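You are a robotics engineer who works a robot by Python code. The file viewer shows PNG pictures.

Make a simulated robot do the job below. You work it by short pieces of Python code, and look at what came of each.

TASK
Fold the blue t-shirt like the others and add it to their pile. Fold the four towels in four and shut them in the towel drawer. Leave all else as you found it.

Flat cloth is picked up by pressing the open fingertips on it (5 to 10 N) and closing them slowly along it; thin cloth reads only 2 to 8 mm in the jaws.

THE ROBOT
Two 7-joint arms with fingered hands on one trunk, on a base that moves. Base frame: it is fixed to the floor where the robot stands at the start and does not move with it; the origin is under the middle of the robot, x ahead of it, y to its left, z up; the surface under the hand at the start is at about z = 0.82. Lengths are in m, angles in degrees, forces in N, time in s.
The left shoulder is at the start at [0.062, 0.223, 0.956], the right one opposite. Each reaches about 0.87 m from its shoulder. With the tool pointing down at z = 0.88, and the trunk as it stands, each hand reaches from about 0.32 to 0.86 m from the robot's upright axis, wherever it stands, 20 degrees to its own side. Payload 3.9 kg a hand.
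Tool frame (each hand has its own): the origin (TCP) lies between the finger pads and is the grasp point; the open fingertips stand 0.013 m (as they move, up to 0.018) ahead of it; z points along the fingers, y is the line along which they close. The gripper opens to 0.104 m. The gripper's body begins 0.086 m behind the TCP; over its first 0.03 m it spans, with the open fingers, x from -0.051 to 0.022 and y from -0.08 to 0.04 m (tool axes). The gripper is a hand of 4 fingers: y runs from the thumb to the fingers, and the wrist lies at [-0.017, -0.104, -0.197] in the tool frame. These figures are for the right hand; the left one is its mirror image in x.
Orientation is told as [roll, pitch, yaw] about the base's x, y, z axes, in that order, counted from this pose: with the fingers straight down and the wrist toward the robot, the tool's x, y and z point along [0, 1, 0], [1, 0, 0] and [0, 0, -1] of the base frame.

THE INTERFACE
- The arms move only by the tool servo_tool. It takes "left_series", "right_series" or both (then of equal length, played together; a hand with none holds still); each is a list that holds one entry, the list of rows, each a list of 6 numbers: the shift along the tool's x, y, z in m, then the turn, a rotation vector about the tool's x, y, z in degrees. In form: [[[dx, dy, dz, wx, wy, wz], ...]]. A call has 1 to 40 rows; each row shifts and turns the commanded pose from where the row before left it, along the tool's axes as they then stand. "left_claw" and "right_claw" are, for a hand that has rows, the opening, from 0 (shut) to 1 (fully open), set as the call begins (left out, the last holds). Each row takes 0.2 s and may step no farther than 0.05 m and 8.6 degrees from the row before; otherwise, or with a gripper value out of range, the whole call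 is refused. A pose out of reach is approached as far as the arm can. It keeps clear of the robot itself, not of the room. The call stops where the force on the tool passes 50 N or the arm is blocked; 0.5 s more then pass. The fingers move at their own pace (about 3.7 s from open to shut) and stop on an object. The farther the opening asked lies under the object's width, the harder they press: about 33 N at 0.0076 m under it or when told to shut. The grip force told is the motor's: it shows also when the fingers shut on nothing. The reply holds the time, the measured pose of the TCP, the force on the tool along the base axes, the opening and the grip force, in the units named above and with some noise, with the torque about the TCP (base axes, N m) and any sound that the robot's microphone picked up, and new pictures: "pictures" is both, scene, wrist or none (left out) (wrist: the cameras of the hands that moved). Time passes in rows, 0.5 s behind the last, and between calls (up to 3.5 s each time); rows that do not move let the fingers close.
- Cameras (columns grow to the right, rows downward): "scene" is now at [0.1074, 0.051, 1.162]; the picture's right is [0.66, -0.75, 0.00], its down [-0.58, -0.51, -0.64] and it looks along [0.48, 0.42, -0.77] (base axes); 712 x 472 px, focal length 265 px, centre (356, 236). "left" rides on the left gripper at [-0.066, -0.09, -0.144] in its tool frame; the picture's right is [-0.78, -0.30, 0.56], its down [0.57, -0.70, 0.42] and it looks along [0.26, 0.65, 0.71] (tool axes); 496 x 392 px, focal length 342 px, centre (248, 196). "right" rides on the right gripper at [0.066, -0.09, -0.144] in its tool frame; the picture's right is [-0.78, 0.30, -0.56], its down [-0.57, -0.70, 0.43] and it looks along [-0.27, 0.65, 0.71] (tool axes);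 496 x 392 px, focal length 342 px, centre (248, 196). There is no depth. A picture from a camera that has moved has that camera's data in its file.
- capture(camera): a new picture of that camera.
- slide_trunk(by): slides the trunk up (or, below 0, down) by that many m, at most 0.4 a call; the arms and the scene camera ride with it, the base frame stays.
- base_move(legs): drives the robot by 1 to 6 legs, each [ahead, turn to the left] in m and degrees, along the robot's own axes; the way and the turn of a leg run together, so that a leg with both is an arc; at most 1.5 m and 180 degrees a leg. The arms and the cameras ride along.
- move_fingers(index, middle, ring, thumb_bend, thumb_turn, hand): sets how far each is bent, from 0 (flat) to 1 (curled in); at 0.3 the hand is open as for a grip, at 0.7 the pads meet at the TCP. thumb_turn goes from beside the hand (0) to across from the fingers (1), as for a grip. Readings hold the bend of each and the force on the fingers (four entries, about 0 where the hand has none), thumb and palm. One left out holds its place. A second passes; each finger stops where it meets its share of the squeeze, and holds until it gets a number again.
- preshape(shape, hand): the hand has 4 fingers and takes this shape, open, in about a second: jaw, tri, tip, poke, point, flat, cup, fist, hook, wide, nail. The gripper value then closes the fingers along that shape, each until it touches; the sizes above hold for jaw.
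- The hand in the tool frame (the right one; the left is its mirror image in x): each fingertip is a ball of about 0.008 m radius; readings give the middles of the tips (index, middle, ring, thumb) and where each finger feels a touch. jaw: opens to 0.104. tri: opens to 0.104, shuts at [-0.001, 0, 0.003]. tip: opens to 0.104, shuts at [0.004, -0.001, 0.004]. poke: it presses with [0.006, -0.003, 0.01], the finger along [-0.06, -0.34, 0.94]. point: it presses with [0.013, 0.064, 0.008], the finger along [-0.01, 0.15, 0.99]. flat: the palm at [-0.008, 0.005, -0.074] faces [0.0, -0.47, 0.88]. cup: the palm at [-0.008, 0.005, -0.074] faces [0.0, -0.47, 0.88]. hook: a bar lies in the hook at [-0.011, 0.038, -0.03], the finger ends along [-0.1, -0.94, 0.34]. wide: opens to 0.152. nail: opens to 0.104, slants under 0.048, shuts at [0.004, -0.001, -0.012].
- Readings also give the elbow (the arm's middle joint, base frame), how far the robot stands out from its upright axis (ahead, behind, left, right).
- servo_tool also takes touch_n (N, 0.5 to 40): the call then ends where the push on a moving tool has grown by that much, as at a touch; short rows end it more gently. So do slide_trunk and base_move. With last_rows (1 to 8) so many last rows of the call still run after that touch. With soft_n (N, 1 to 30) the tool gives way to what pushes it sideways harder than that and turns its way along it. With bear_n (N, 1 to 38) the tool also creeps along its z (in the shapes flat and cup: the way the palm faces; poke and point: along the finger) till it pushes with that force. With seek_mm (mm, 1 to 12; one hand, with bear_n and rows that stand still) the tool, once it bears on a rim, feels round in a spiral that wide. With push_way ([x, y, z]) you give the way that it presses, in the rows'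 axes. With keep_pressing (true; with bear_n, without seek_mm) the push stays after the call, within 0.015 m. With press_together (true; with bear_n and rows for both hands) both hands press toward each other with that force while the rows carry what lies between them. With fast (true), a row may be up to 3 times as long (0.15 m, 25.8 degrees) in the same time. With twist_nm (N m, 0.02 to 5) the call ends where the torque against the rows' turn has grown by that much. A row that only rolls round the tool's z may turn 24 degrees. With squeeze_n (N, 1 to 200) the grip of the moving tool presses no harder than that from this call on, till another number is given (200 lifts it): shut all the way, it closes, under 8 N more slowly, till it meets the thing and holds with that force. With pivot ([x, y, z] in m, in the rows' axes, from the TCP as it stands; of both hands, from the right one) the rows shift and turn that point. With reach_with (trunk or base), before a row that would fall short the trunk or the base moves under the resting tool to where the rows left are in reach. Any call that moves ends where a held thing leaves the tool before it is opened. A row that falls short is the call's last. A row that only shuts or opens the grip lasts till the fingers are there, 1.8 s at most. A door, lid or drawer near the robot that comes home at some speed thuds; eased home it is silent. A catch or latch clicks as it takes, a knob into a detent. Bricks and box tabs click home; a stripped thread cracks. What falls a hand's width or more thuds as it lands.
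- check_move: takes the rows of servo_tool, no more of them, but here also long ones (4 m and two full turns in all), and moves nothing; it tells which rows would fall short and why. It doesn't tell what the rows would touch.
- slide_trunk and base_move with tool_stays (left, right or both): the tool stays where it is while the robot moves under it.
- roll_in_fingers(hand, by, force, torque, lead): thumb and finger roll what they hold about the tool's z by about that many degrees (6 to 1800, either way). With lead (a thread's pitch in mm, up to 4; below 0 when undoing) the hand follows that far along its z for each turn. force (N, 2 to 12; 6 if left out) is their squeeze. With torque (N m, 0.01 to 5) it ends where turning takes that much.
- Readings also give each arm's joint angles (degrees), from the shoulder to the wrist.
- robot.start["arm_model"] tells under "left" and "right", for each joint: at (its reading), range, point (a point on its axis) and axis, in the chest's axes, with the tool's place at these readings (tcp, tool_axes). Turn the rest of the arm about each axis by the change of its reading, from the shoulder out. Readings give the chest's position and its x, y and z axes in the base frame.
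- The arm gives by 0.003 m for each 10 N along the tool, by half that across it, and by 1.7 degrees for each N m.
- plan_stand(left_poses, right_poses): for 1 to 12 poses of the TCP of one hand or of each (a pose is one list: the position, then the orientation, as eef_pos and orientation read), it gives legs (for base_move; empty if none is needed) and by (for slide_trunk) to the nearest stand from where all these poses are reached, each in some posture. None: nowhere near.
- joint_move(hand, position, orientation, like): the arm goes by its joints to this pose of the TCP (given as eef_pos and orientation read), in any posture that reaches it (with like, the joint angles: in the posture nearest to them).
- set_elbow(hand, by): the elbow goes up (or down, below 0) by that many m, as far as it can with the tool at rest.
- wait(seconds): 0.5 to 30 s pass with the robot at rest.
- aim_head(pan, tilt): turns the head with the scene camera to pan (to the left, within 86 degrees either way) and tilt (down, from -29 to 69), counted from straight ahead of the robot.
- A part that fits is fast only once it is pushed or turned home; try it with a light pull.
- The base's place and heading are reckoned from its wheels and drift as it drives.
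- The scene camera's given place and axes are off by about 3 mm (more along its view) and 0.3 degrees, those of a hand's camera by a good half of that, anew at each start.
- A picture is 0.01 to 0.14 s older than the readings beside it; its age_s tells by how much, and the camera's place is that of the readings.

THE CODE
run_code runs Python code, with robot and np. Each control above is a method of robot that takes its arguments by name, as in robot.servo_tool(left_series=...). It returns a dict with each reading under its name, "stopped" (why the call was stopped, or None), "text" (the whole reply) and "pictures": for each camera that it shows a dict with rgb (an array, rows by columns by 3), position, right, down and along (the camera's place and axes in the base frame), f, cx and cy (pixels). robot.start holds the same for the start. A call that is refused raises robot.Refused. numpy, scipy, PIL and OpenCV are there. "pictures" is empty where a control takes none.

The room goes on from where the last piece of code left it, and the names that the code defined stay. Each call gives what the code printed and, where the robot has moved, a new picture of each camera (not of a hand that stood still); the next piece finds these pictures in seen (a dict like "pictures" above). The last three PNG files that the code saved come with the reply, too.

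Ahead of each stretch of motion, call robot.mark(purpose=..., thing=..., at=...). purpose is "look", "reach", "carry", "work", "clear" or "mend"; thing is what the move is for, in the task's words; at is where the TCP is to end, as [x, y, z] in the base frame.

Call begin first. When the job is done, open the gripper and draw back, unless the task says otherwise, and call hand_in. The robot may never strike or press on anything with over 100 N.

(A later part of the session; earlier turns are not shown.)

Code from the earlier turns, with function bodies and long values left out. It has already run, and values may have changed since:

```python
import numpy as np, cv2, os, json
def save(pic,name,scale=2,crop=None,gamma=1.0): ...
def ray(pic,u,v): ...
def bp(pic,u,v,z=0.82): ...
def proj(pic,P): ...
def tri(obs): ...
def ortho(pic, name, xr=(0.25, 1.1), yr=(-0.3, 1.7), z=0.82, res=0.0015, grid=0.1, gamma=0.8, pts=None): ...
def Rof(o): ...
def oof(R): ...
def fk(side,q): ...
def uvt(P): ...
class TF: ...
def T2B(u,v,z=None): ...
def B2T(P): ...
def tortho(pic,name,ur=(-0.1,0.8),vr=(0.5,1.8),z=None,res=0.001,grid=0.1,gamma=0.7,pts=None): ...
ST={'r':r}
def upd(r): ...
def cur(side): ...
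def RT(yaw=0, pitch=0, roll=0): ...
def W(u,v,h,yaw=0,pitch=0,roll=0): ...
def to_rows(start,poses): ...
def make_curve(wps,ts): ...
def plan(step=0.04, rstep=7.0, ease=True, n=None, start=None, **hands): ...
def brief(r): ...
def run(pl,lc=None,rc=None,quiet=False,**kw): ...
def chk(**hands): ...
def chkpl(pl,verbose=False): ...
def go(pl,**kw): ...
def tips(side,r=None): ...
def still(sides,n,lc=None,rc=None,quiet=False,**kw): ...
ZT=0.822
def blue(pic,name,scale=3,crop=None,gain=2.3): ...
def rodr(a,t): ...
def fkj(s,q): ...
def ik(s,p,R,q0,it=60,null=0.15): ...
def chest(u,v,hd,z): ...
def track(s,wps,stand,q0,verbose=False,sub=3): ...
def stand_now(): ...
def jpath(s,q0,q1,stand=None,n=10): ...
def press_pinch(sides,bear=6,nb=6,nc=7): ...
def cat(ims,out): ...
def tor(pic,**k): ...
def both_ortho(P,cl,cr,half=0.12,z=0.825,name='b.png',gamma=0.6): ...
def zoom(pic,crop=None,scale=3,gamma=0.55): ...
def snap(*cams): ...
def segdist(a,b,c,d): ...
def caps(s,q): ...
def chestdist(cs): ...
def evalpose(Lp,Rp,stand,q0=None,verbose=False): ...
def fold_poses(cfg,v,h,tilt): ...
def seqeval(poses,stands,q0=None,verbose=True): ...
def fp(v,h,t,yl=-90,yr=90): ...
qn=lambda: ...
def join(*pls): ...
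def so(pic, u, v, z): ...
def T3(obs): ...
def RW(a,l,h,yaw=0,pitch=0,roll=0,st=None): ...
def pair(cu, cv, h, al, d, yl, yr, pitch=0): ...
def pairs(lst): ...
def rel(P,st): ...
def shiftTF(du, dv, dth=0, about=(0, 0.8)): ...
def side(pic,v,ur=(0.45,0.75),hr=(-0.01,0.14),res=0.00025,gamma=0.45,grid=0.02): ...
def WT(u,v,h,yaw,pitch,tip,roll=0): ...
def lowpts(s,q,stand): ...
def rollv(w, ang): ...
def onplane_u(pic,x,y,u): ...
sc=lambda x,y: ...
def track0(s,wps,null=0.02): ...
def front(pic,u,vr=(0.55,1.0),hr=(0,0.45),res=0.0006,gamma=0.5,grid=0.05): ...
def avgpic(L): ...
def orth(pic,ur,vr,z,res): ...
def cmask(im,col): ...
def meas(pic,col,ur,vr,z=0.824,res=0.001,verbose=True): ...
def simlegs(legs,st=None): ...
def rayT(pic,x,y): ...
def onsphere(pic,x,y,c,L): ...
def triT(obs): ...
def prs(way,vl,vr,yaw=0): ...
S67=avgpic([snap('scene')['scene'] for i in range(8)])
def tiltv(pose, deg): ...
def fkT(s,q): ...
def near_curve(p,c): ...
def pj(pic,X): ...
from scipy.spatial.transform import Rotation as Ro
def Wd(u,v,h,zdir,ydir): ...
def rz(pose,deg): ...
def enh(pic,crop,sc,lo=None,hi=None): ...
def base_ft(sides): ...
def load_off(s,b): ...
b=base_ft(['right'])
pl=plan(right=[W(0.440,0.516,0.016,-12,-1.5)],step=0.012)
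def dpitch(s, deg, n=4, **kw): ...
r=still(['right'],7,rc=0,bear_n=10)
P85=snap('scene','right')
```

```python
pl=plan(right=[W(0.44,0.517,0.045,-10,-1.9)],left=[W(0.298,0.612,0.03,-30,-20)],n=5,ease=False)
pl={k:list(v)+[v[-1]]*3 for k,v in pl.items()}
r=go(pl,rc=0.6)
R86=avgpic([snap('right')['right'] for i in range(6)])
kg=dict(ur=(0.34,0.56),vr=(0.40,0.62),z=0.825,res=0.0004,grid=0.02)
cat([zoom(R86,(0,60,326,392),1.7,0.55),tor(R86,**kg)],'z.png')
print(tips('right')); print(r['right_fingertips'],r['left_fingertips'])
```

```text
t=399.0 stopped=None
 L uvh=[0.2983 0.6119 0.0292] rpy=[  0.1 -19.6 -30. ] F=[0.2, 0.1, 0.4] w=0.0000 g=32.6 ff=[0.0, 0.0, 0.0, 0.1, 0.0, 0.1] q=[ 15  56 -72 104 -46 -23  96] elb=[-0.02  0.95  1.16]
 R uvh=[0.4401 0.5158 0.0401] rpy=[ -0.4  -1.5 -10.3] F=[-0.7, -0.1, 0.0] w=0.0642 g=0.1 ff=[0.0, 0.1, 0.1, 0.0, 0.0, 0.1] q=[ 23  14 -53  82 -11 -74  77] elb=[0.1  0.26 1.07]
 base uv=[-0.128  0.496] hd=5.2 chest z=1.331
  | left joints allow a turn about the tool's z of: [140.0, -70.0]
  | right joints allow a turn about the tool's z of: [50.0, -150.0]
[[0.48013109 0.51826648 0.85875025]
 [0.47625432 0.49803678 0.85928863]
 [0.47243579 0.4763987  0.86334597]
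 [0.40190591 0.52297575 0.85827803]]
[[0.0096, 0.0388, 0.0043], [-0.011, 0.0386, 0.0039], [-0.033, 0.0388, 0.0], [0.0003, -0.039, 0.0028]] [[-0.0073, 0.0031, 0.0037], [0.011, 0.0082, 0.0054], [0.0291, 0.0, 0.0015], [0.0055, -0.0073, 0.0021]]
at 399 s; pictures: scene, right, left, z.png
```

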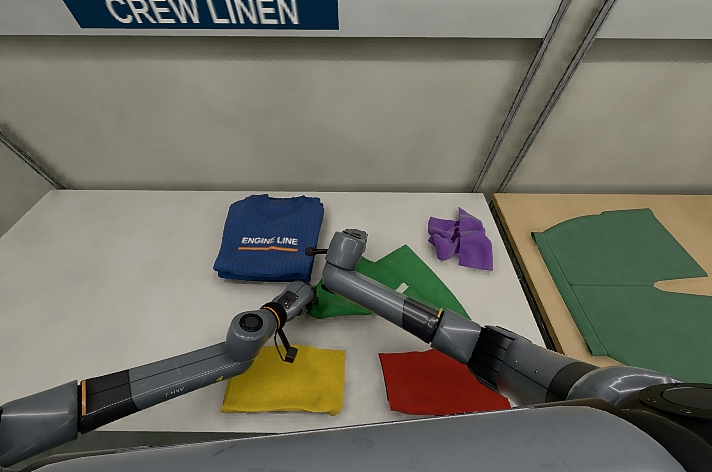

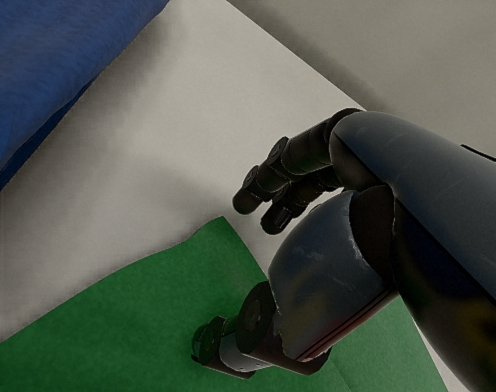

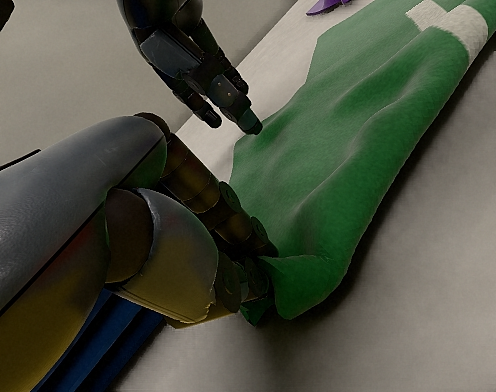

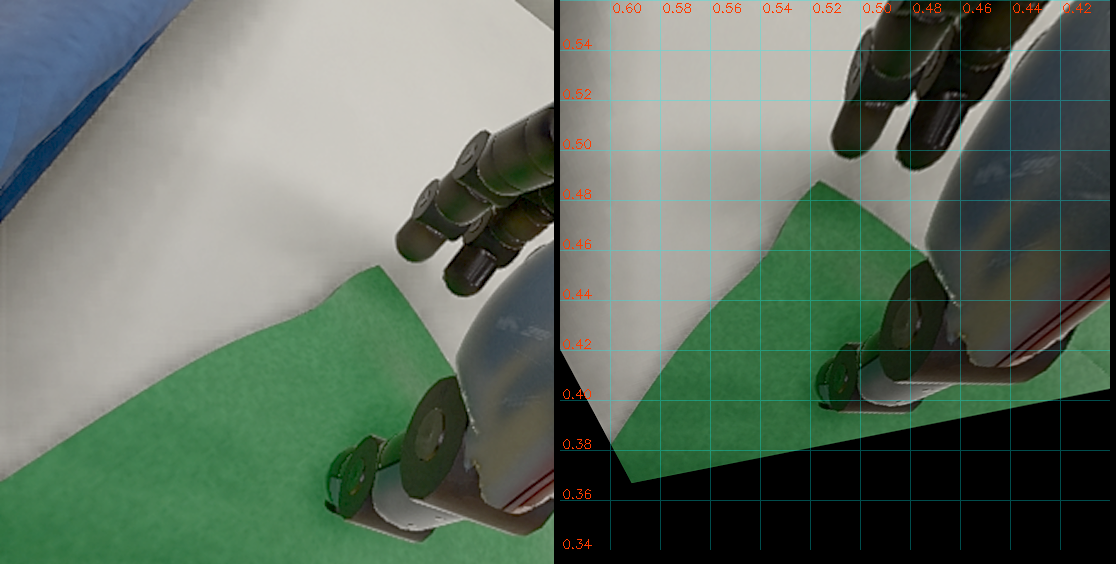

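```python
b=base_ft(['right'])
pl=plan(right=[W(0.433,0.5205,0.016,-15,-1.7)],step=0.01)
r=go(pl,quiet=True,rc=0.56)
r=still(['right'],6,bear_n=10)
print(load_off('right',b)); print(tips('right'))
cat([zoom(snap('right')['right'],(100,160,326,392),3,0.55)],'z.png')
```

```text
t=402.2 stopped=None
 L uvh=[0.2978 0.6116 0.0295] rpy=[  0.1 -19.6 -30. ] F=[0.1, 0.3, -0.1] w=0.0000 g=33.0 ff=[0.0, 0.1, 0.1, 0.1, 0.0, 0.0] q=[ 15  56 -72 104 -46 -23  96] elb=[-0.02  0.95  1.16]
 R uvh=[0.4336 0.521  0.0103] rpy=[  0.4  -1.7 -14.9] F=[-1.1, -2.6, 9.1] w=0.0573 g=0.0 ff=[0.0, 0.0, 0.0, 0.0, 0.0, 0.0] q=[ 25  13 -57  77 -12 -73  86] elb=[0.11 0.27 1.07]
 base uv=[-0.128  0.496] hd=5.2 chest z=1.330
  | right joints allow a turn about the tool's z of: [50.0, -80.0]
(-0.0403, 0.0091, array([-1.3,  0.4, -7. ]))
[[0.47219803 0.52055407 0.82907419]
 [0.46571114 0.5007559  0.82889344]
 [0.46149369 0.47990884 0.8333849 ]
 [0.39637241 0.53040781 0.82855557]]
at 402 s; pictures: scene, right, z.png
```

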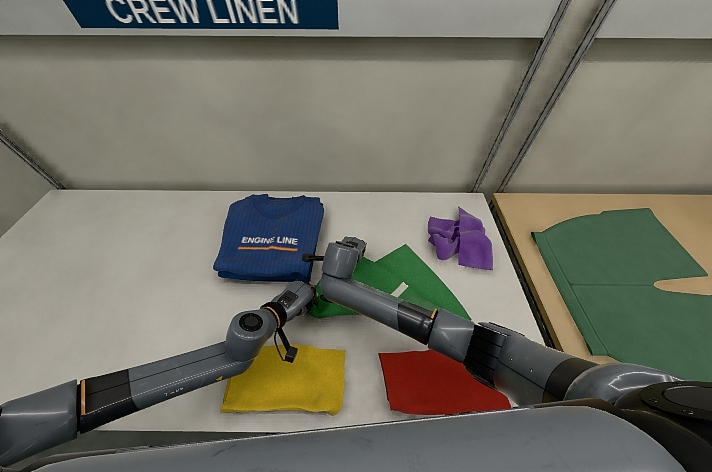

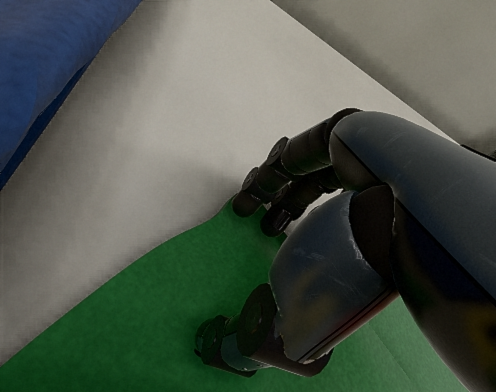

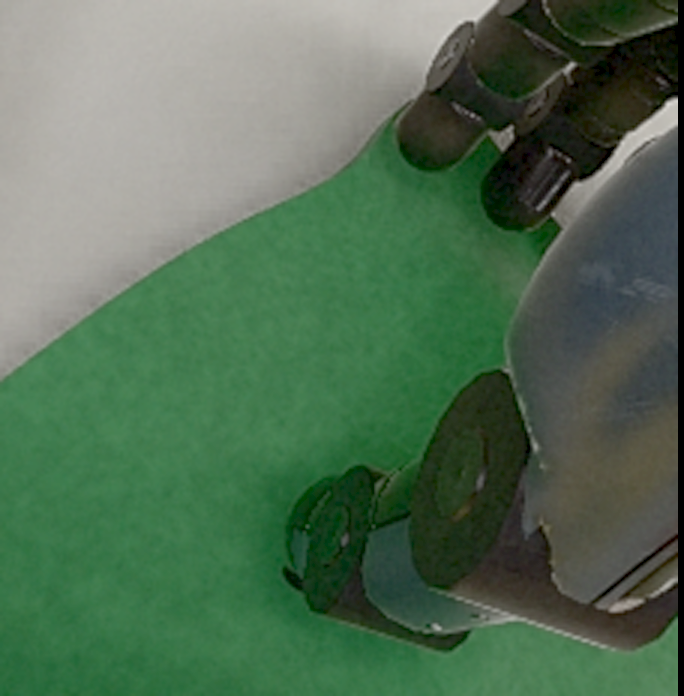

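```python
r=still(['right'],6,rc=0.25,bear_n=10)
print(load_off('right',b)); print(tips('right'))
cat([zoom(snap('right')['right'],(100,160,326,392),3,0.55)],'z.png')
```

```text
t=404.5 stopped=None
 L uvh=[0.2976 0.6116 0.0302] rpy=[  0.1 -19.6 -30. ] F=[0.4, -0.2, 0.9] w=0.0000 g=33.1 ff=[0.0, 0.0, 0.0, 0.0, 0.0, 0.0] q=[ 15  56 -72 104 -46 -23  96] elb=[-0.02  0.95  1.16]
 R uvh=[0.4348 0.5221 0.0098] rpy=[  0.5  -2.3 -15.1] F=[0.1, -1.3, 12.3] w=0.0120 g=0.6 ff=[0.1, 0.0, 0.0, 0.1, 0.1, 0.1] q=[ 25  12 -58  76 -12 -73  87] elb=[0.11 0.27 1.08]
 base uv=[-0.128  0.496] hd=5.2 chest z=1.330
  | right joints allow a turn about the tool's z of: [50.0, -80.0]
(0.0046, 0.0025, array([-0.1,  0.5, -8.8]))
[[0.44537097 0.52743295 0.82852115]
 [0.44441881 0.50843156 0.82821975]
 [0.43398442 0.49132376 0.83142857]
 [0.42290443 0.52620488 0.83000328]]
at 404 s; pictures: scene, right, z.png
```

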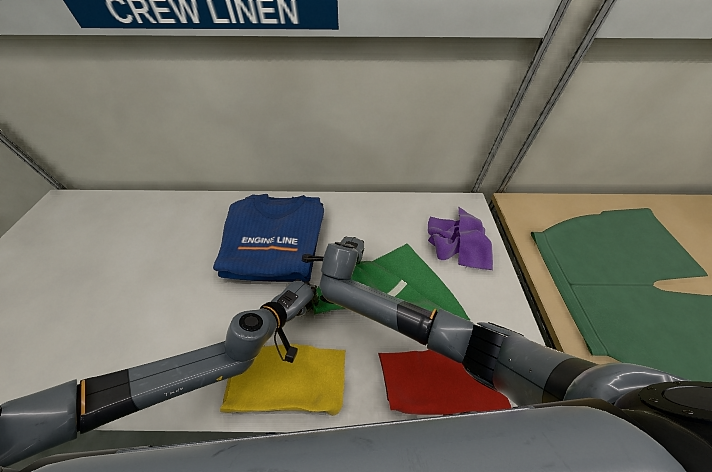

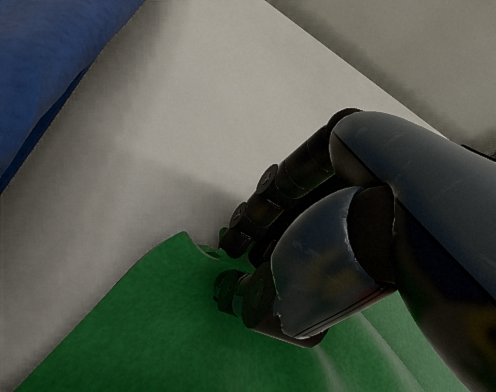

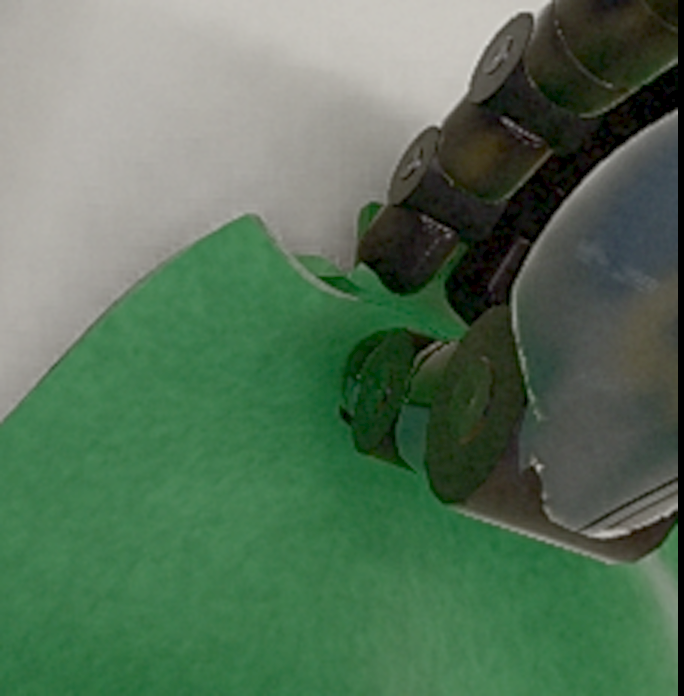

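```python
r=still(['right'],5,rc=0,bear_n=7)
print(r['right_fingertips'])
cat([zoom(snap('right')['right'],(100,160,326,392),3,0.55)],'z.png')
```

```text
t=406.2 stopped=None
 L uvh=[0.2981 0.6119 0.03  ] rpy=[  0.1 -19.6 -30. ] F=[0.5, -0.3, 0.5] w=0.0000 g=32.6 ff=[0.1, 0.0, 0.1, 0.1, 0.0, 0.0] q=[ 15  56 -72 105 -46 -23  96] elb=[-0.02  0.95  1.16]
 R uvh=[0.4343 0.5216 0.0112] rpy=[  0.5  -2.3 -15. ] F=[0.5, -0.3, 8.4] w=0.0000 g=33.4 ff=[0.0, 0.0, 0.0, 0.0, 0.0, 0.1] q=[ 24  13 -58  77 -12 -73  87] elb=[0.11 0.26 1.08]
 base uv=[-0.128  0.496] hd=5.2 chest z=1.330
  | right joints allow a turn about the tool's z of: [50.0, -80.0]
[[0.0076, 0.0053, 0.0043], [-0.0099, 0.0091, 0.0051], [-0.0287, 0.0011, 0.0], [0.0009, -0.0112, 0.0022]]
at 406 s; pictures: scene, right, z.png
```

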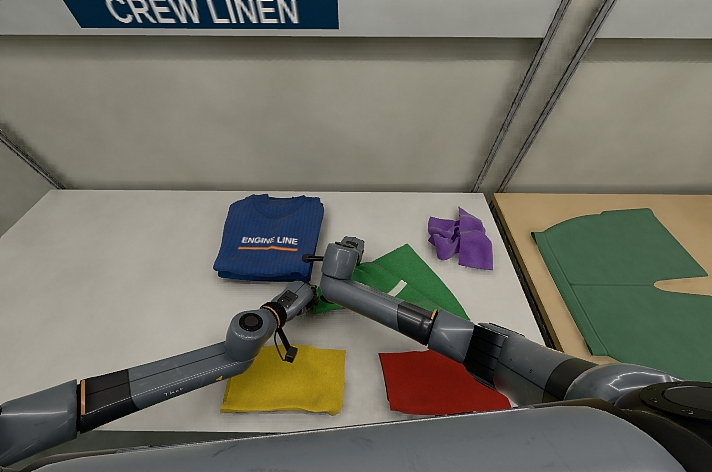

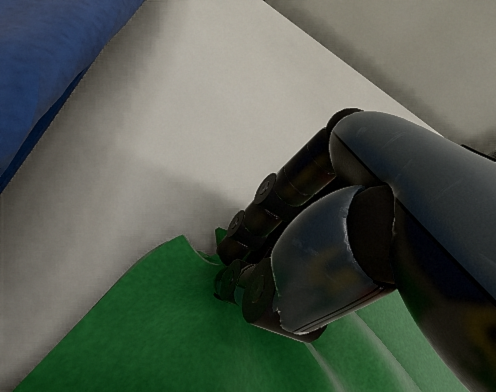

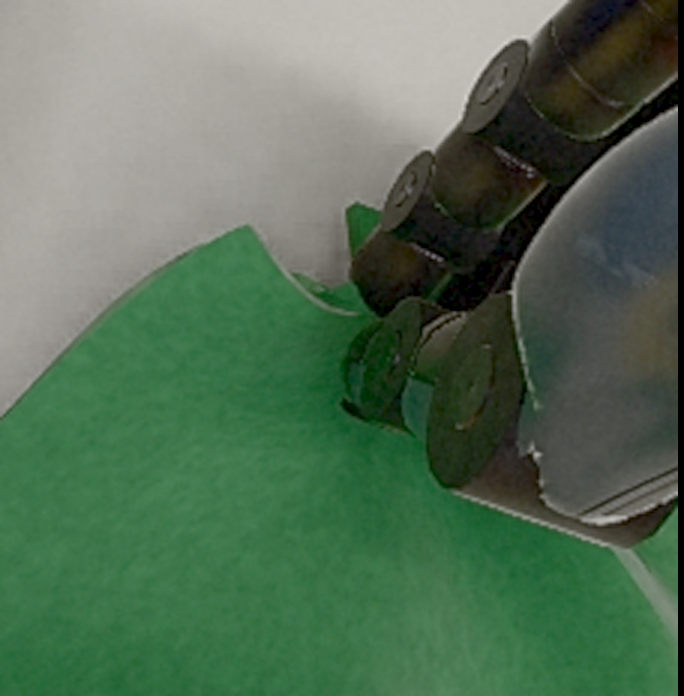

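```python
Ls=[W(0.34,0.60,0.12,-30,-18),W(0.47,0.575,0.29,-34,-22),W(0.60,0.545,0.45,-38,-32)]
Rs=[W(0.45,0.465,0.11,-15,-8),W(0.52,0.40,0.275,-17,-18),W(0.60,0.36,0.43,-18,-32)]
for a,c in zip(Ls,Rs): print(np.linalg.norm(a[0]-c[0]).round(3),end=' ')
pl=plan(left=Ls,right=Rs,step=0.028)
robot.mark(purpose='work',thing='green towel',at=list(map(float,Rs[-1][0])))
r=go(pl)
print(r['left_fingertips'],r['right_fingertips'])
P87=snap('scene','left','right')
S87=avgpic([snap('scene')['scene'] for i in range(8)])
cat([zoom(S87,(270,60,500,290),4,0.7)],'z.png')
```

```text
0.174 0.183 0.186 t=411.3 stopped=None
 L uvh=[0.5998 0.5441 0.4509] rpy=[ -0.3 -32.2 -37.9] F=[0.0, -4.3, -1.0] w=0.0000 g=33.3 ff=[0.1, 0.0, 0.0, 0.0, 0.1, 0.0] q=[ 96  55 -95  92  50 -10  58] elb=[0.18 0.88 1.42]
 R uvh=[0.6023 0.3615 0.4263] rpy=[  0.  -31.4 -18.1] F=[-0.6, 4.2, 0.5] w=0.0000 g=32.8 ff=[0.0, 0.1, 0.1, 0.0, 0.0, 0.1] q=[ 46  35 -34 100  -6 -86  63] elb=[0.21 0.18 1.19]
 base uv=[-0.128  0.496] hd=5.2 chest z=1.330
  | left joints allow a turn about the tool's z of: [70.0, -150.0]
  | right joints allow a turn about the tool's z of: [130.0, -240.0]
[[-0.0063, 0.0044, 0.0037], [0.0107, 0.0101, 0.0059], [0.0289, 0.0016, 0.0002], [0.0055, -0.0073, 0.0021]] [[0.0074, 0.0038, 0.0058], [-0.011, 0.0062, 0.0046], [-0.0287, 0.0011, 0.0], [0.0016, -0.0109, 0.0031]]
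at 412 s; pictures: scene, right, left, z.png
```

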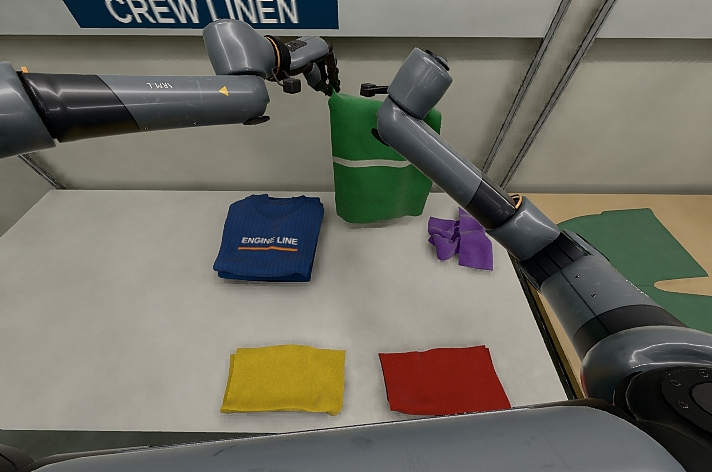

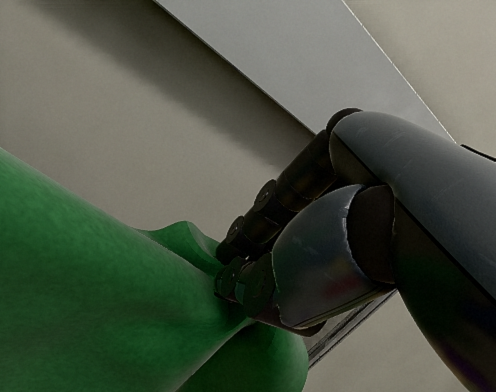

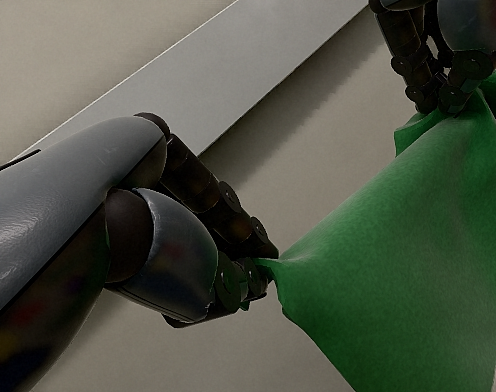

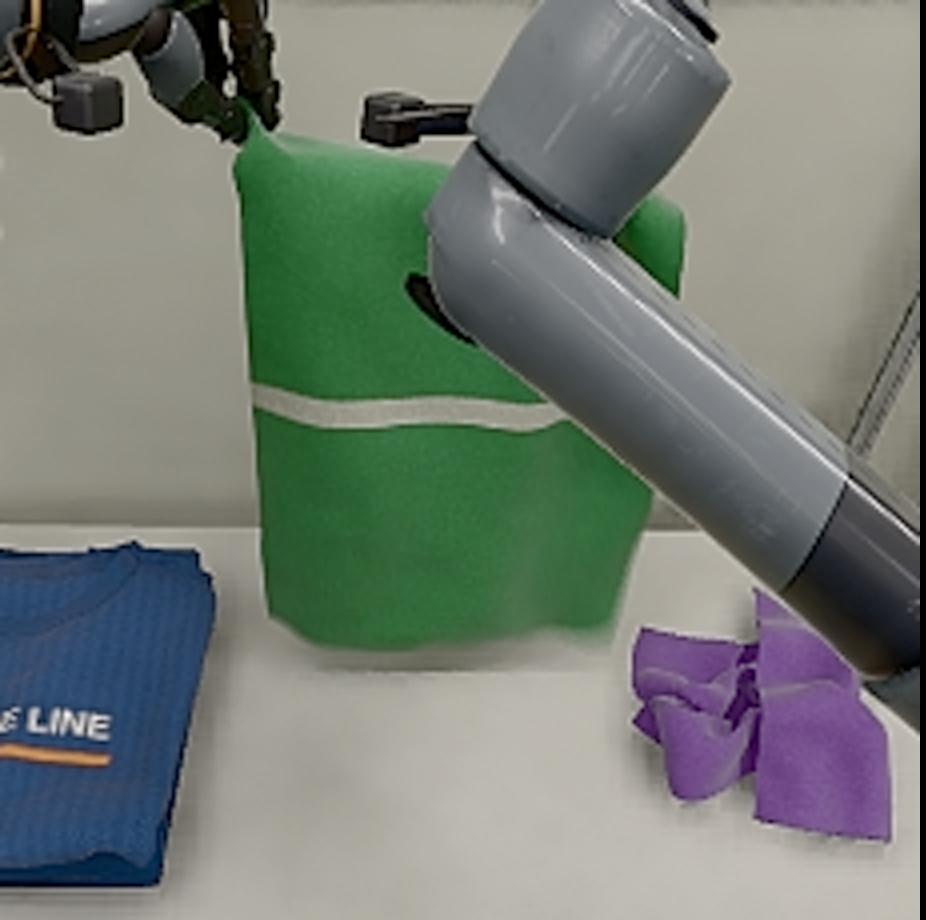

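```python
robot.mark(purpose='work',thing='green towel',at=list(map(float,T2B(0.47,0.36,ZT+0.43))))
upd(robot.base_move(legs=[[-0.135,-3]])); brief(ST['r'])
S88=avgpic([snap('scene')['scene'] for i in range(8)])
uu=B2T(cur('left')[0])[0]
cat([front(S88,uu+0.005,vr=(0.15,0.62),hr=(-0.02,0.48),res=0.0007),tor(S88,ur=(-0.05,0.8),vr=(-0.05,0.9),z=0.828,res=0.0012,grid=0.1)],'f.png')
Y2=meas(S88,'yellow',(-0.05,0.3),(0.45,0.95)); Y1=meas(S67,'yellow',(-0.05,0.3),(0.45,0.95))
```

```text
t=413.4 stopped=None
 L uvh=[0.4654 0.5    0.4504] rpy=[ -0.3 -32.2 -40.5] F=[-0.2, -4.8, -0.9] w=0.0000 g=33.3 ff=[0.0, 0.0, 0.0, 0.0, 0.0, 0.1] q=[ 96  55 -95  92  50 -10  58] elb=[0.06 0.86 1.42]
 R uvh=[0.4589 0.3171 0.4251] rpy=[ -0.1 -31.4 -20.8] F=[-0.4, 4.5, 0.4] w=0.0000 g=32.9 ff=[0.1, 0.0, 0.0, 0.0, 0.0, 0.0] q=[ 46  35 -34 100  -6 -86  63] elb=[0.06 0.16 1.19]
 base uv=[-0.265  0.488] hd=2.7 chest z=1.330
yellow centroid [0.1214 0.6719] area 0.0387 rect ang -0.7 ext [0.15  0.289] corners FL,FR,NR,NL [[0.186, 0.806], [0.181, 0.532], [0.05, 0.543], [0.053, 0.807]]
yellow centroid [0.1224 0.6736] area 0.0397 rect ang -0.9 ext [0.15  0.328] corners FL,FR,NR,NL [[0.161, 0.854], [0.183, 0.531], [0.051, 0.541], [0.052, 0.808]]
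at 414 s; pictures: scene, right, left, f.png
```

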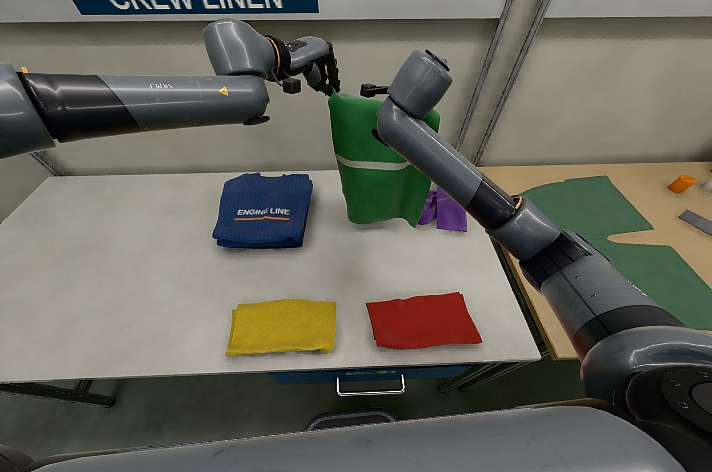

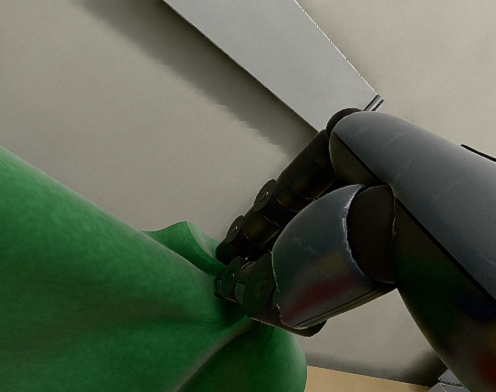

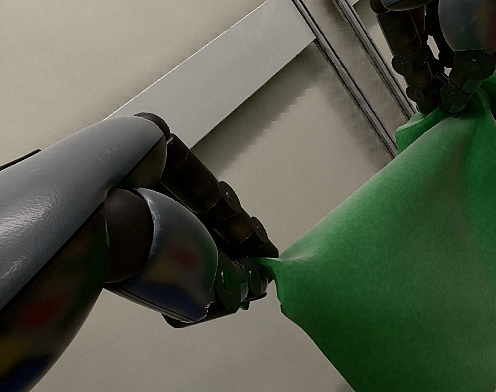

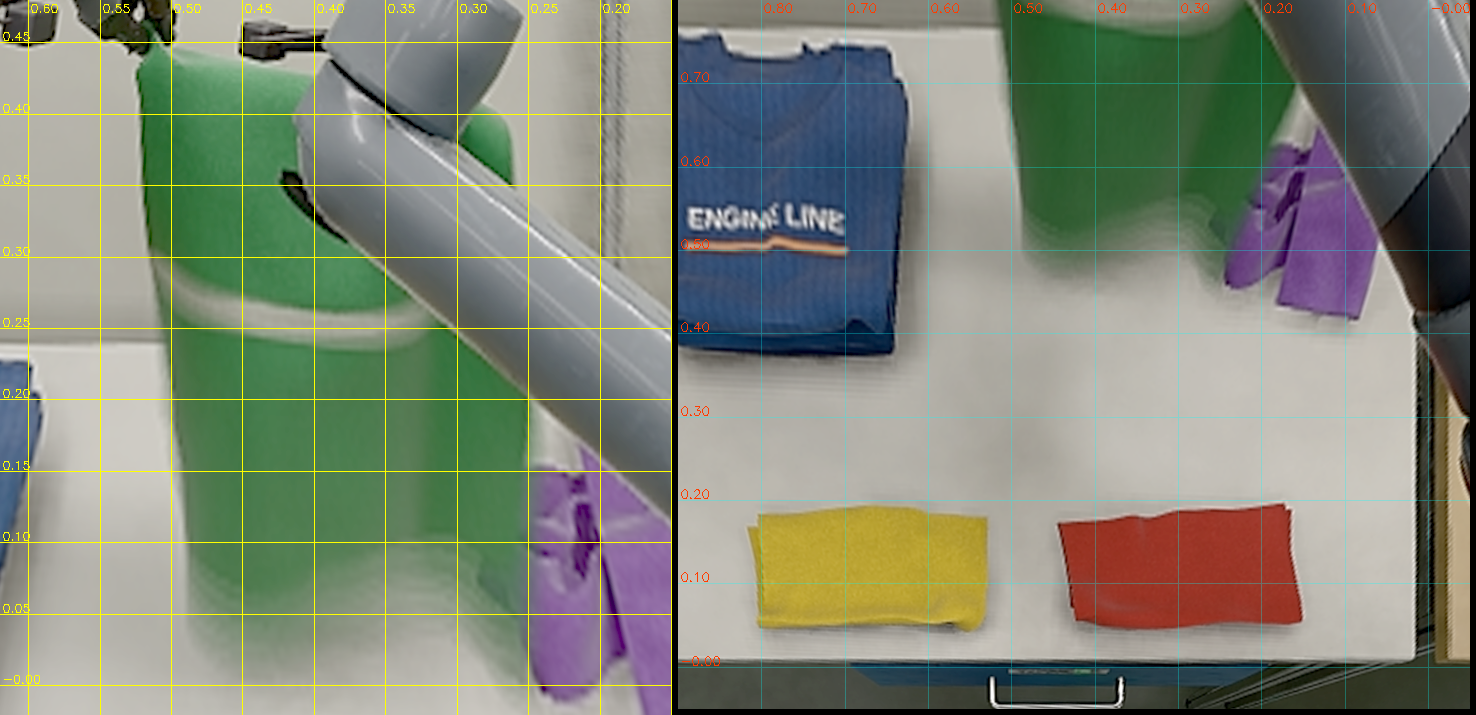

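```python
way=[(0.54,0.435,-32),(0.575,0.392,-32),(0.50,0.365,-30),(0.38,0.33,-25),(0.285,0.295,-18)]
vl=[0.545,0.565,0.565,0.565,0.565]
Ls=[W(u,v,h,-30,p) for (u,h,p),v in zip(way,vl)]
Rs=[W(u,v-0.179,h-0.025,-18,p) for (u,h,p),v in zip(way,vl)]
pl=plan(left=Ls,right=Rs,step=0.022)
print(len(pl['left']))
robot.mark(purpose='work',thing='green towel',at=list(map(float,Rs[-1][0])))
r=go(pl)
print(r['left_fingertips'],r['right_fingertips'])
P89=snap('scene','left','right')
S89=avgpic([snap('scene')['scene'] for i in range(4)])
cat([zoom(S89,(250,130,480,320),4,0.7)],'z.png')
```

```text
23
t=418.7 stopped=None
 L uvh=[0.2838 0.5639 0.2953] rpy=[ -0.1 -17.9 -30.1] F=[-0.1, -2.0, -0.5] w=0.0000 g=32.8 ff=[0.1, 0.1, 0.0, 0.0, 0.0, 0.0] q=[ 63  73 -80 130  21 -39  72] elb=[-0.03  0.95  1.33]
 R uvh=[0.2839 0.3864 0.2707] rpy=[  0.  -17.9 -18. ] F=[-0.6, 1.4, 0.1] w=0.0000 g=33.4 ff=[0.0, 0.0, 0.1, 0.0, 0.0, 0.1] q=[ 22  30 -45 123 -16 -98  70] elb=[-0.04  0.16  1.1 ]
 base uv=[-0.265  0.488] hd=2.7 chest z=1.330
  | left joints allow a turn about the tool's z of: [30.0, -110.0]
  | right joints allow a turn about the tool's z of: [50.0, -280.0]
[[-0.0069, 0.0029, 0.0041], [0.0107, 0.0101, 0.0059], [0.0289, 0.0016, 0.0002], [0.0055, -0.0073, 0.0021]] [[0.0074, 0.0038, 0.0058], [-0.011, 0.0062, 0.0046], [-0.0287, 0.0011, 0.0], [0.0016, -0.0109, 0.0031]]
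at 419 s; pictures: scene, right, left, z.png
```

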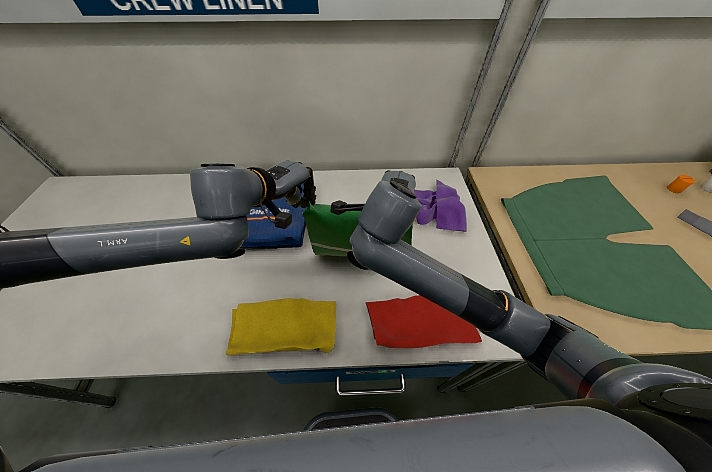

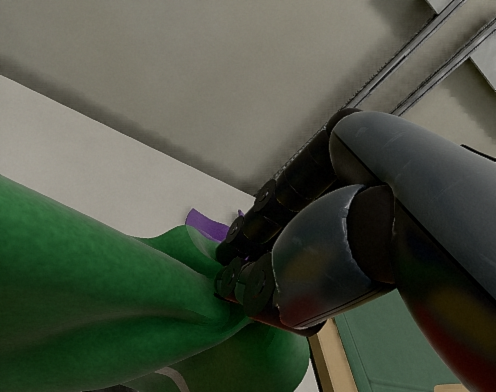

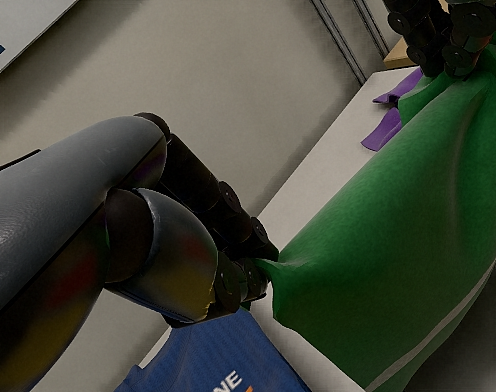

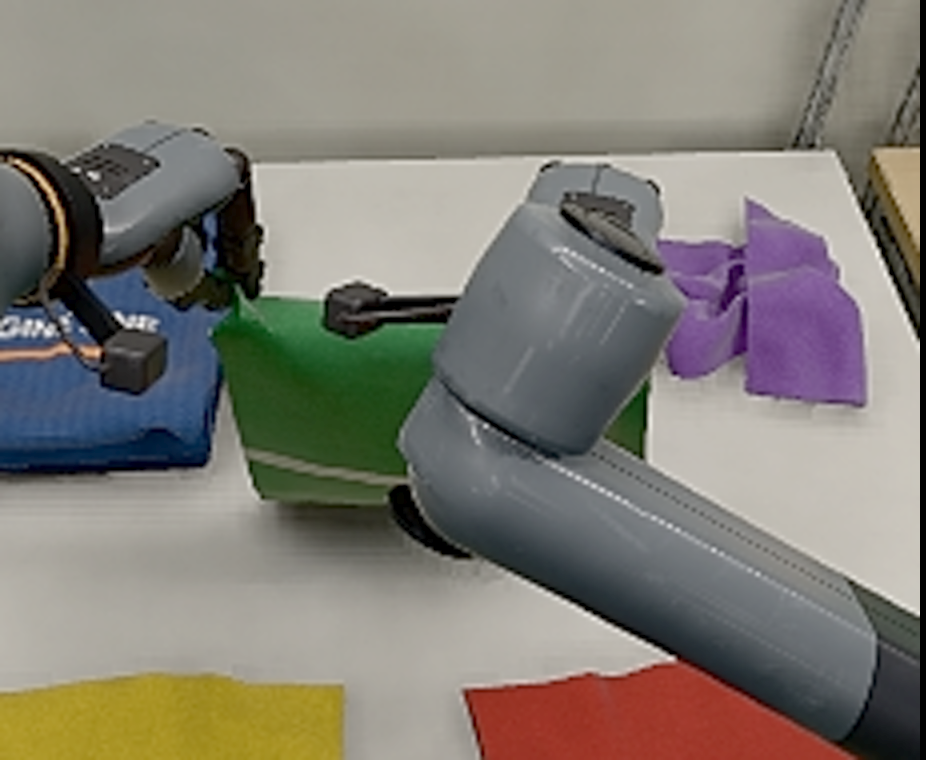

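```python
way=[(0.245,0.235,-12),(0.235,0.175,-6)]
Ls=[W(u,0.565,h,-30,p) for (u,h,p) in way]
Rs=[W(u,0.387,h-0.025,-18,p) for (u,h,p) in way]
pl=plan(left=Ls,right=Rs,step=0.018)
r=go(pl)
P90=snap('scene','left','right')
S90=avgpic([snap('scene')['scene'] for i in range(6)])
kg=dict(ur=(0.15,0.55),vr=(0.22,0.68),z=0.825,res=0.001,grid=0.05)
cat([tor(P90['left'],**kg),tor(P90['right'],**kg),tor(S90,**kg)],'o.png')
```

```text
t=422.1 stopped=None
 L uvh=[0.2357 0.5652 0.1753] rpy=[  0.1  -6.1 -30.1] F=[-0.1, -2.1, -0.5] w=0.0000 g=32.6 ff=[0.0, 0.0, 0.1, 0.0, 0.0, 0.1] q=[ 57  65 -88 125  18 -44  72] elb=[-0.02  0.94  1.28]
 R uvh=[0.2354 0.3868 0.1493] rpy=[  0.   -6.2 -18.2] F=[-0.8, 2.0, 0.1] w=0.0000 g=33.3 ff=[0.1, 0.0, 0.0, 0.0, 0.1, 0.0] q=[ 11  31 -49 119 -14 -91  76] elb=[-0.1   0.14  1.08]
 base uv=[-0.265  0.488] hd=2.7 chest z=1.331
  | left joints allow a turn about the tool's z of: [40.0, -80.0]
  | right joints allow a turn about the tool's z of: [50.0, -280.0]
at 422 s; pictures: scene, right, left, o.png
```

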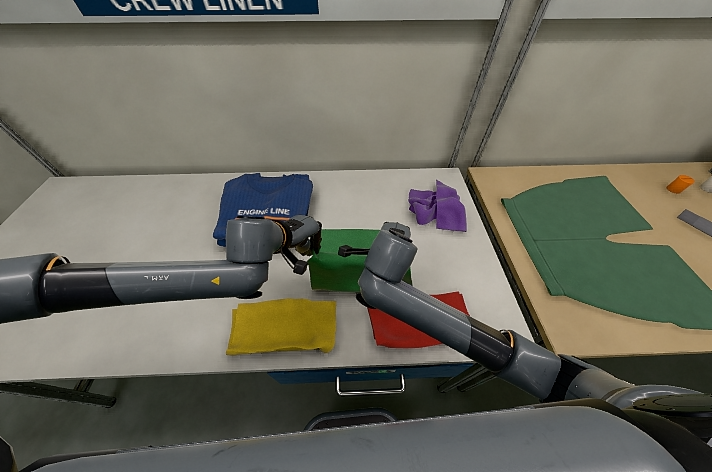

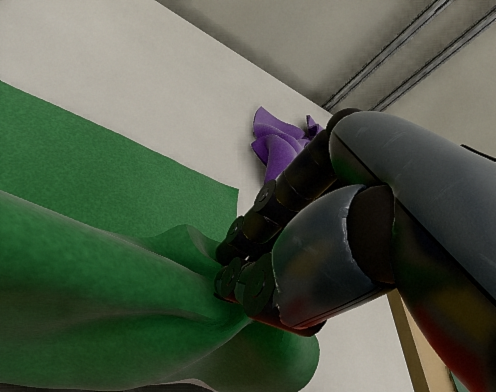

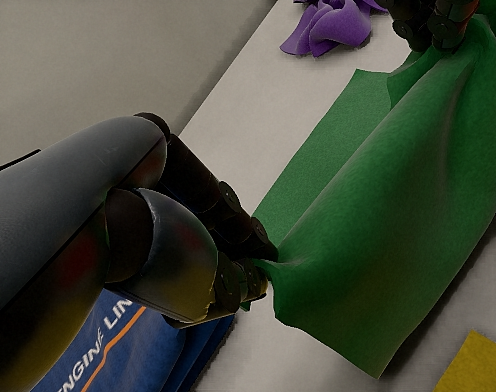

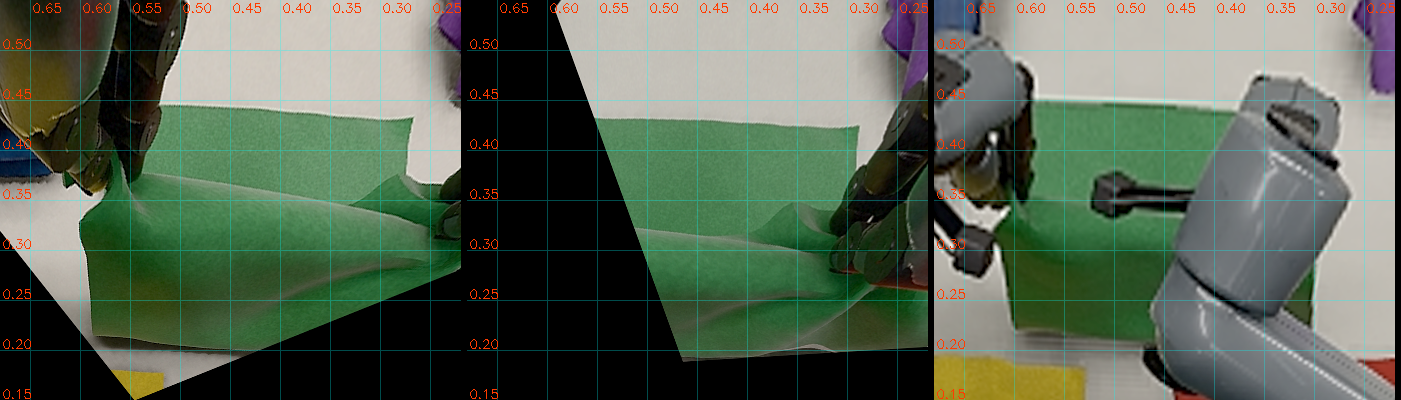

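```python
Ls=[W(0.30,0.558,0.148,-32,-4),W(0.37,0.551,0.092,-36,-5),W(0.412,0.547,0.04,-40,-7),W(0.422,0.546,0.022,-42,-8)]
Rs=[W(0.287,0.380,0.125,-22,-3),W(0.345,0.374,0.078,-28,-1),W(0.380,0.370,0.035,-33,0),W(0.388,0.369,0.021,-35,0)]
for a,c in zip(Ls,Rs): print(np.linalg.norm(a[0]-c[0]).round(3),end=' ')
pl=plan(left=Ls,right=Rs,step=0.018)
robot.mark(purpose='work',thing='green towel',at=list(map(float,Rs[-1][0])))
r=go(pl)
P91=snap('scene','left','right')
S91=avgpic([snap('scene')['scene'] for i in range(6)])
kg=dict(ur=(0.17,0.52),vr=(0.22,0.66),z=0.827,res=0.0009,grid=0.05)
cat([tor(P91['left'],**kg),tor(P91['right'],**kg),tor(S91,**kg)],'o.png')
```

```text
0.18 0.179 0.18 0.18 t=426.2 stopped=None
 L uvh=[0.4218 0.5459 0.0216] rpy=[ -0.1  -8.  -41.8] F=[-0.9, -2.7, 0.0] w=0.0000 g=33.1 ff=[0.0, 0.0, 0.0, 0.1, 0.0, 0.0] q=[  70   24 -115   54   60    2   42] elb=[0.08 0.76 1.24]
 R uvh=[0.3879 0.3696 0.0224] rpy=[  0.2   0.1 -34.7] F=[-0.8, 1.8, 0.7] w=0.0000 g=33.1 ff=[0.2, 0.0, 0.0, 0.0, 0.0, 0.0] q=[ 32  15 -45  64  -4 -72  87] elb=[-0.    0.24  1.1 ]
 base uv=[-0.265  0.488] hd=2.7 chest z=1.330
  | left joints allow a turn about the tool's z of: [0.0, 0.0]
  | right joints allow a turn about the tool's z of: [40.0, -120.0]
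at 426 s; pictures: scene, right, left, o.png
```

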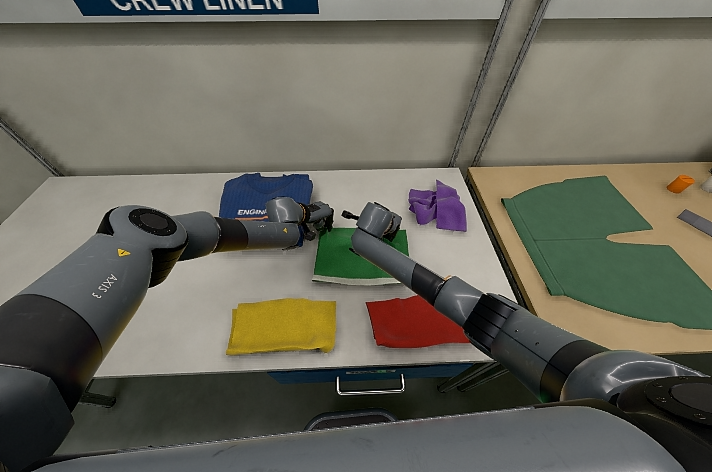

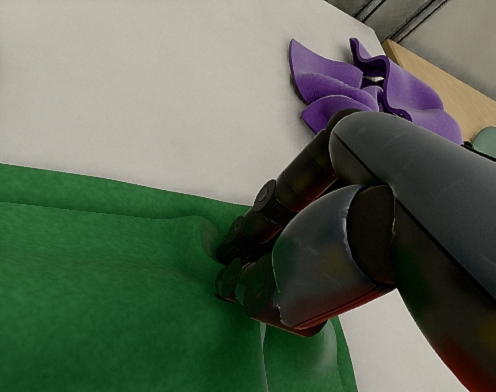

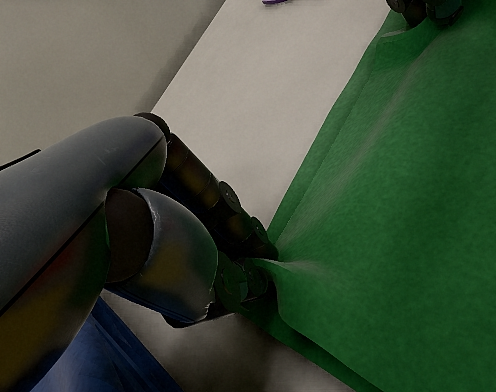

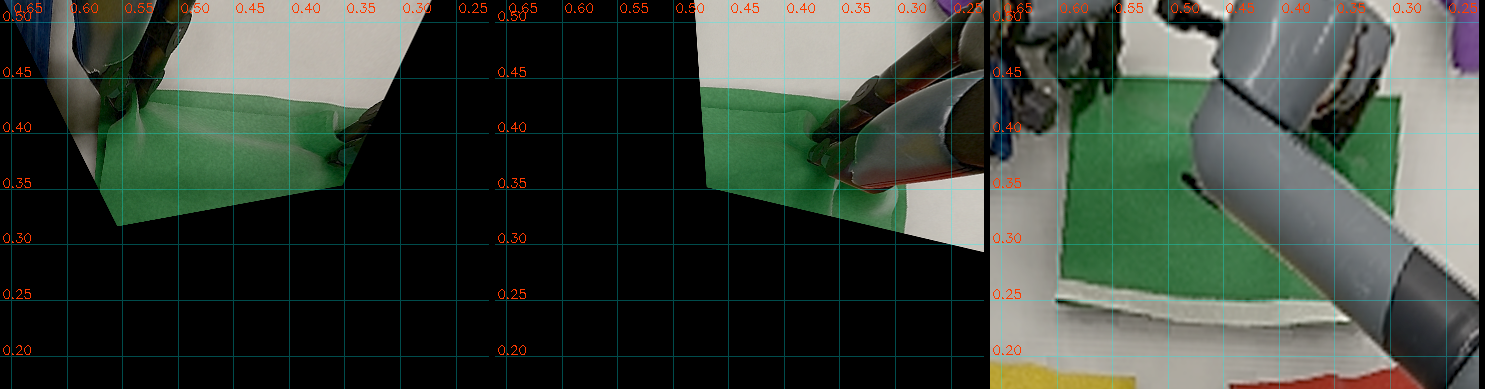

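```python
pl1=plan(left=[W(0.426,0.550,0.021,-40,-7)],right=[W(0.394,0.373,0.021,-35,0)],n=2,ease=False)
r=go(pl1,quiet=True)
robot.mark(purpose='clear',thing='green towel',at=list(map(float,T2B(0.39,0.36,ZT+0.13))))
pl1=plan(left=[W(0.427,0.552,0.026,-38,-6)],right=[W(0.398,0.370,0.026,-35,0)],n=6,ease=False)
Ls=[W(0.425,0.56,0.07,-30,-5),W(0.39,0.585,0.14,-12,-8)]
Rs=[W(0.405,0.36,0.07,-28,-1),W(0.39,0.30,0.14,-5,-6)]
pl2=plan(left=Ls,right=Rs,step=0.022,start={'left':pl1['left'][-1],'right':pl1['right'][-1]})
r=go(join(pl1,pl2),lc=0.5,rc=0.55)
P92=snap('scene','left','right')
S92=avgpic([snap('scene')['scene'] for i in range(6)])
cat([tor(P92['left'],**kg),tor(P92['right'],**kg),tor(S92,**kg)],'o.png')
```

```text
t=430.5 stopped=None
 L uvh=[0.3909 0.5856 0.1404] rpy=[  0.2  -8.2 -12.1] F=[0.2, -0.1, 0.0] w=0.0519 g=0.0 ff=[0.0, 0.1, 0.0, 0.0, 0.1, 0.1] q=[ 59  47 -85  92  22 -43  77] elb=[0.04 0.87 1.25]
 R uvh=[0.3895 0.3003 0.1405] rpy=[-0.5 -6.1 -5. ] F=[-0.7, -0.2, 0.2] w=0.0570 g=0.1 ff=[0.1, 0.1, 0.0, 0.0, 0.0, 0.1] q=[ 24  38 -38  96  10 -64  55] elb=[-0.03  0.12  1.13]
 base uv=[-0.265  0.488] hd=2.7 chest z=1.331
  | left joints allow a turn about the tool's z of: [40.0, -120.0]
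  | right joints allow a turn about the tool's z of: [130.0, -140.0]
at 430 s; pictures: scene, right, left, o.png
```

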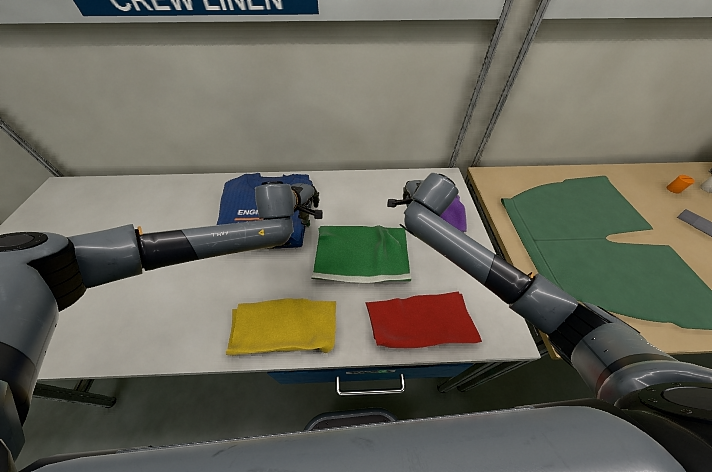

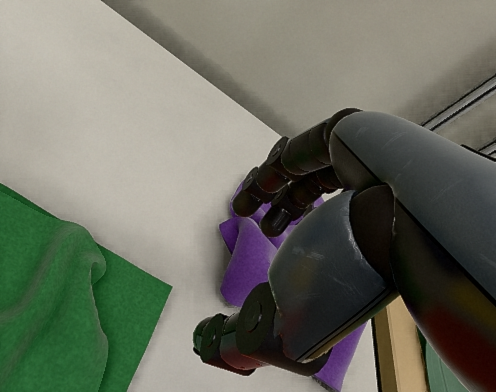

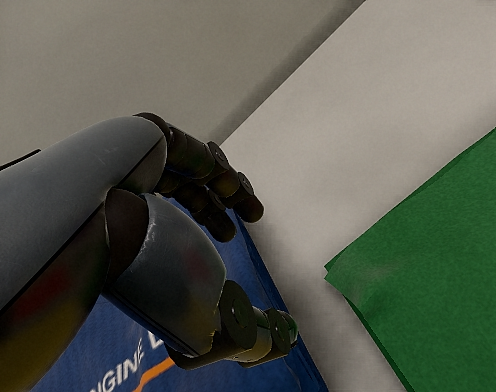

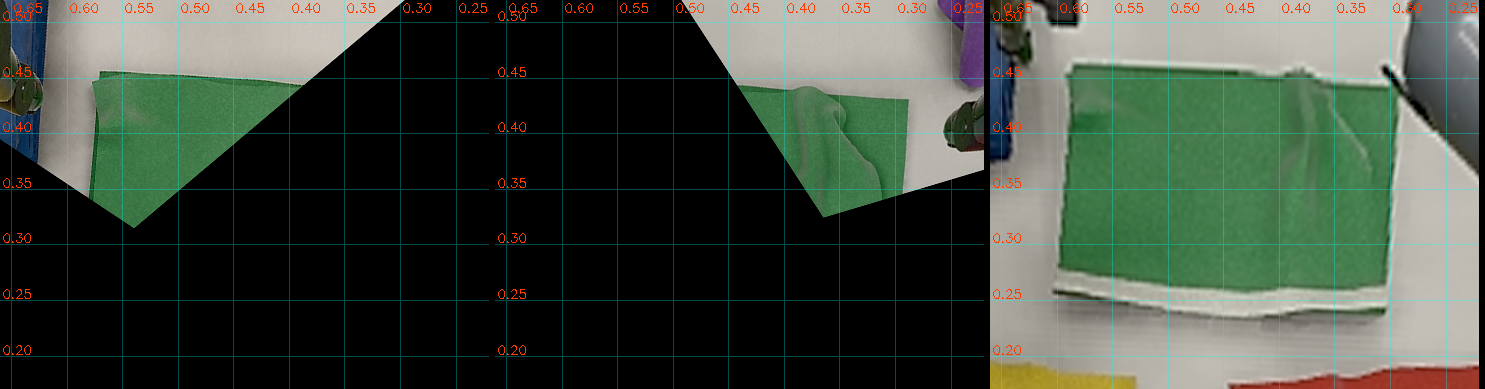

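```python
R92=avgpic([snap('right')['right'] for i in range(8)]); S92=avgpic([snap('scene')['scene'] for i in range(20)])
cat([zoom(R92,(0,170,200,392),4.5,0.55),enh(S92,(365,218,420,288),13,0,140)],'z.png')
```

```text
at 430 s; pictures: z.png
```

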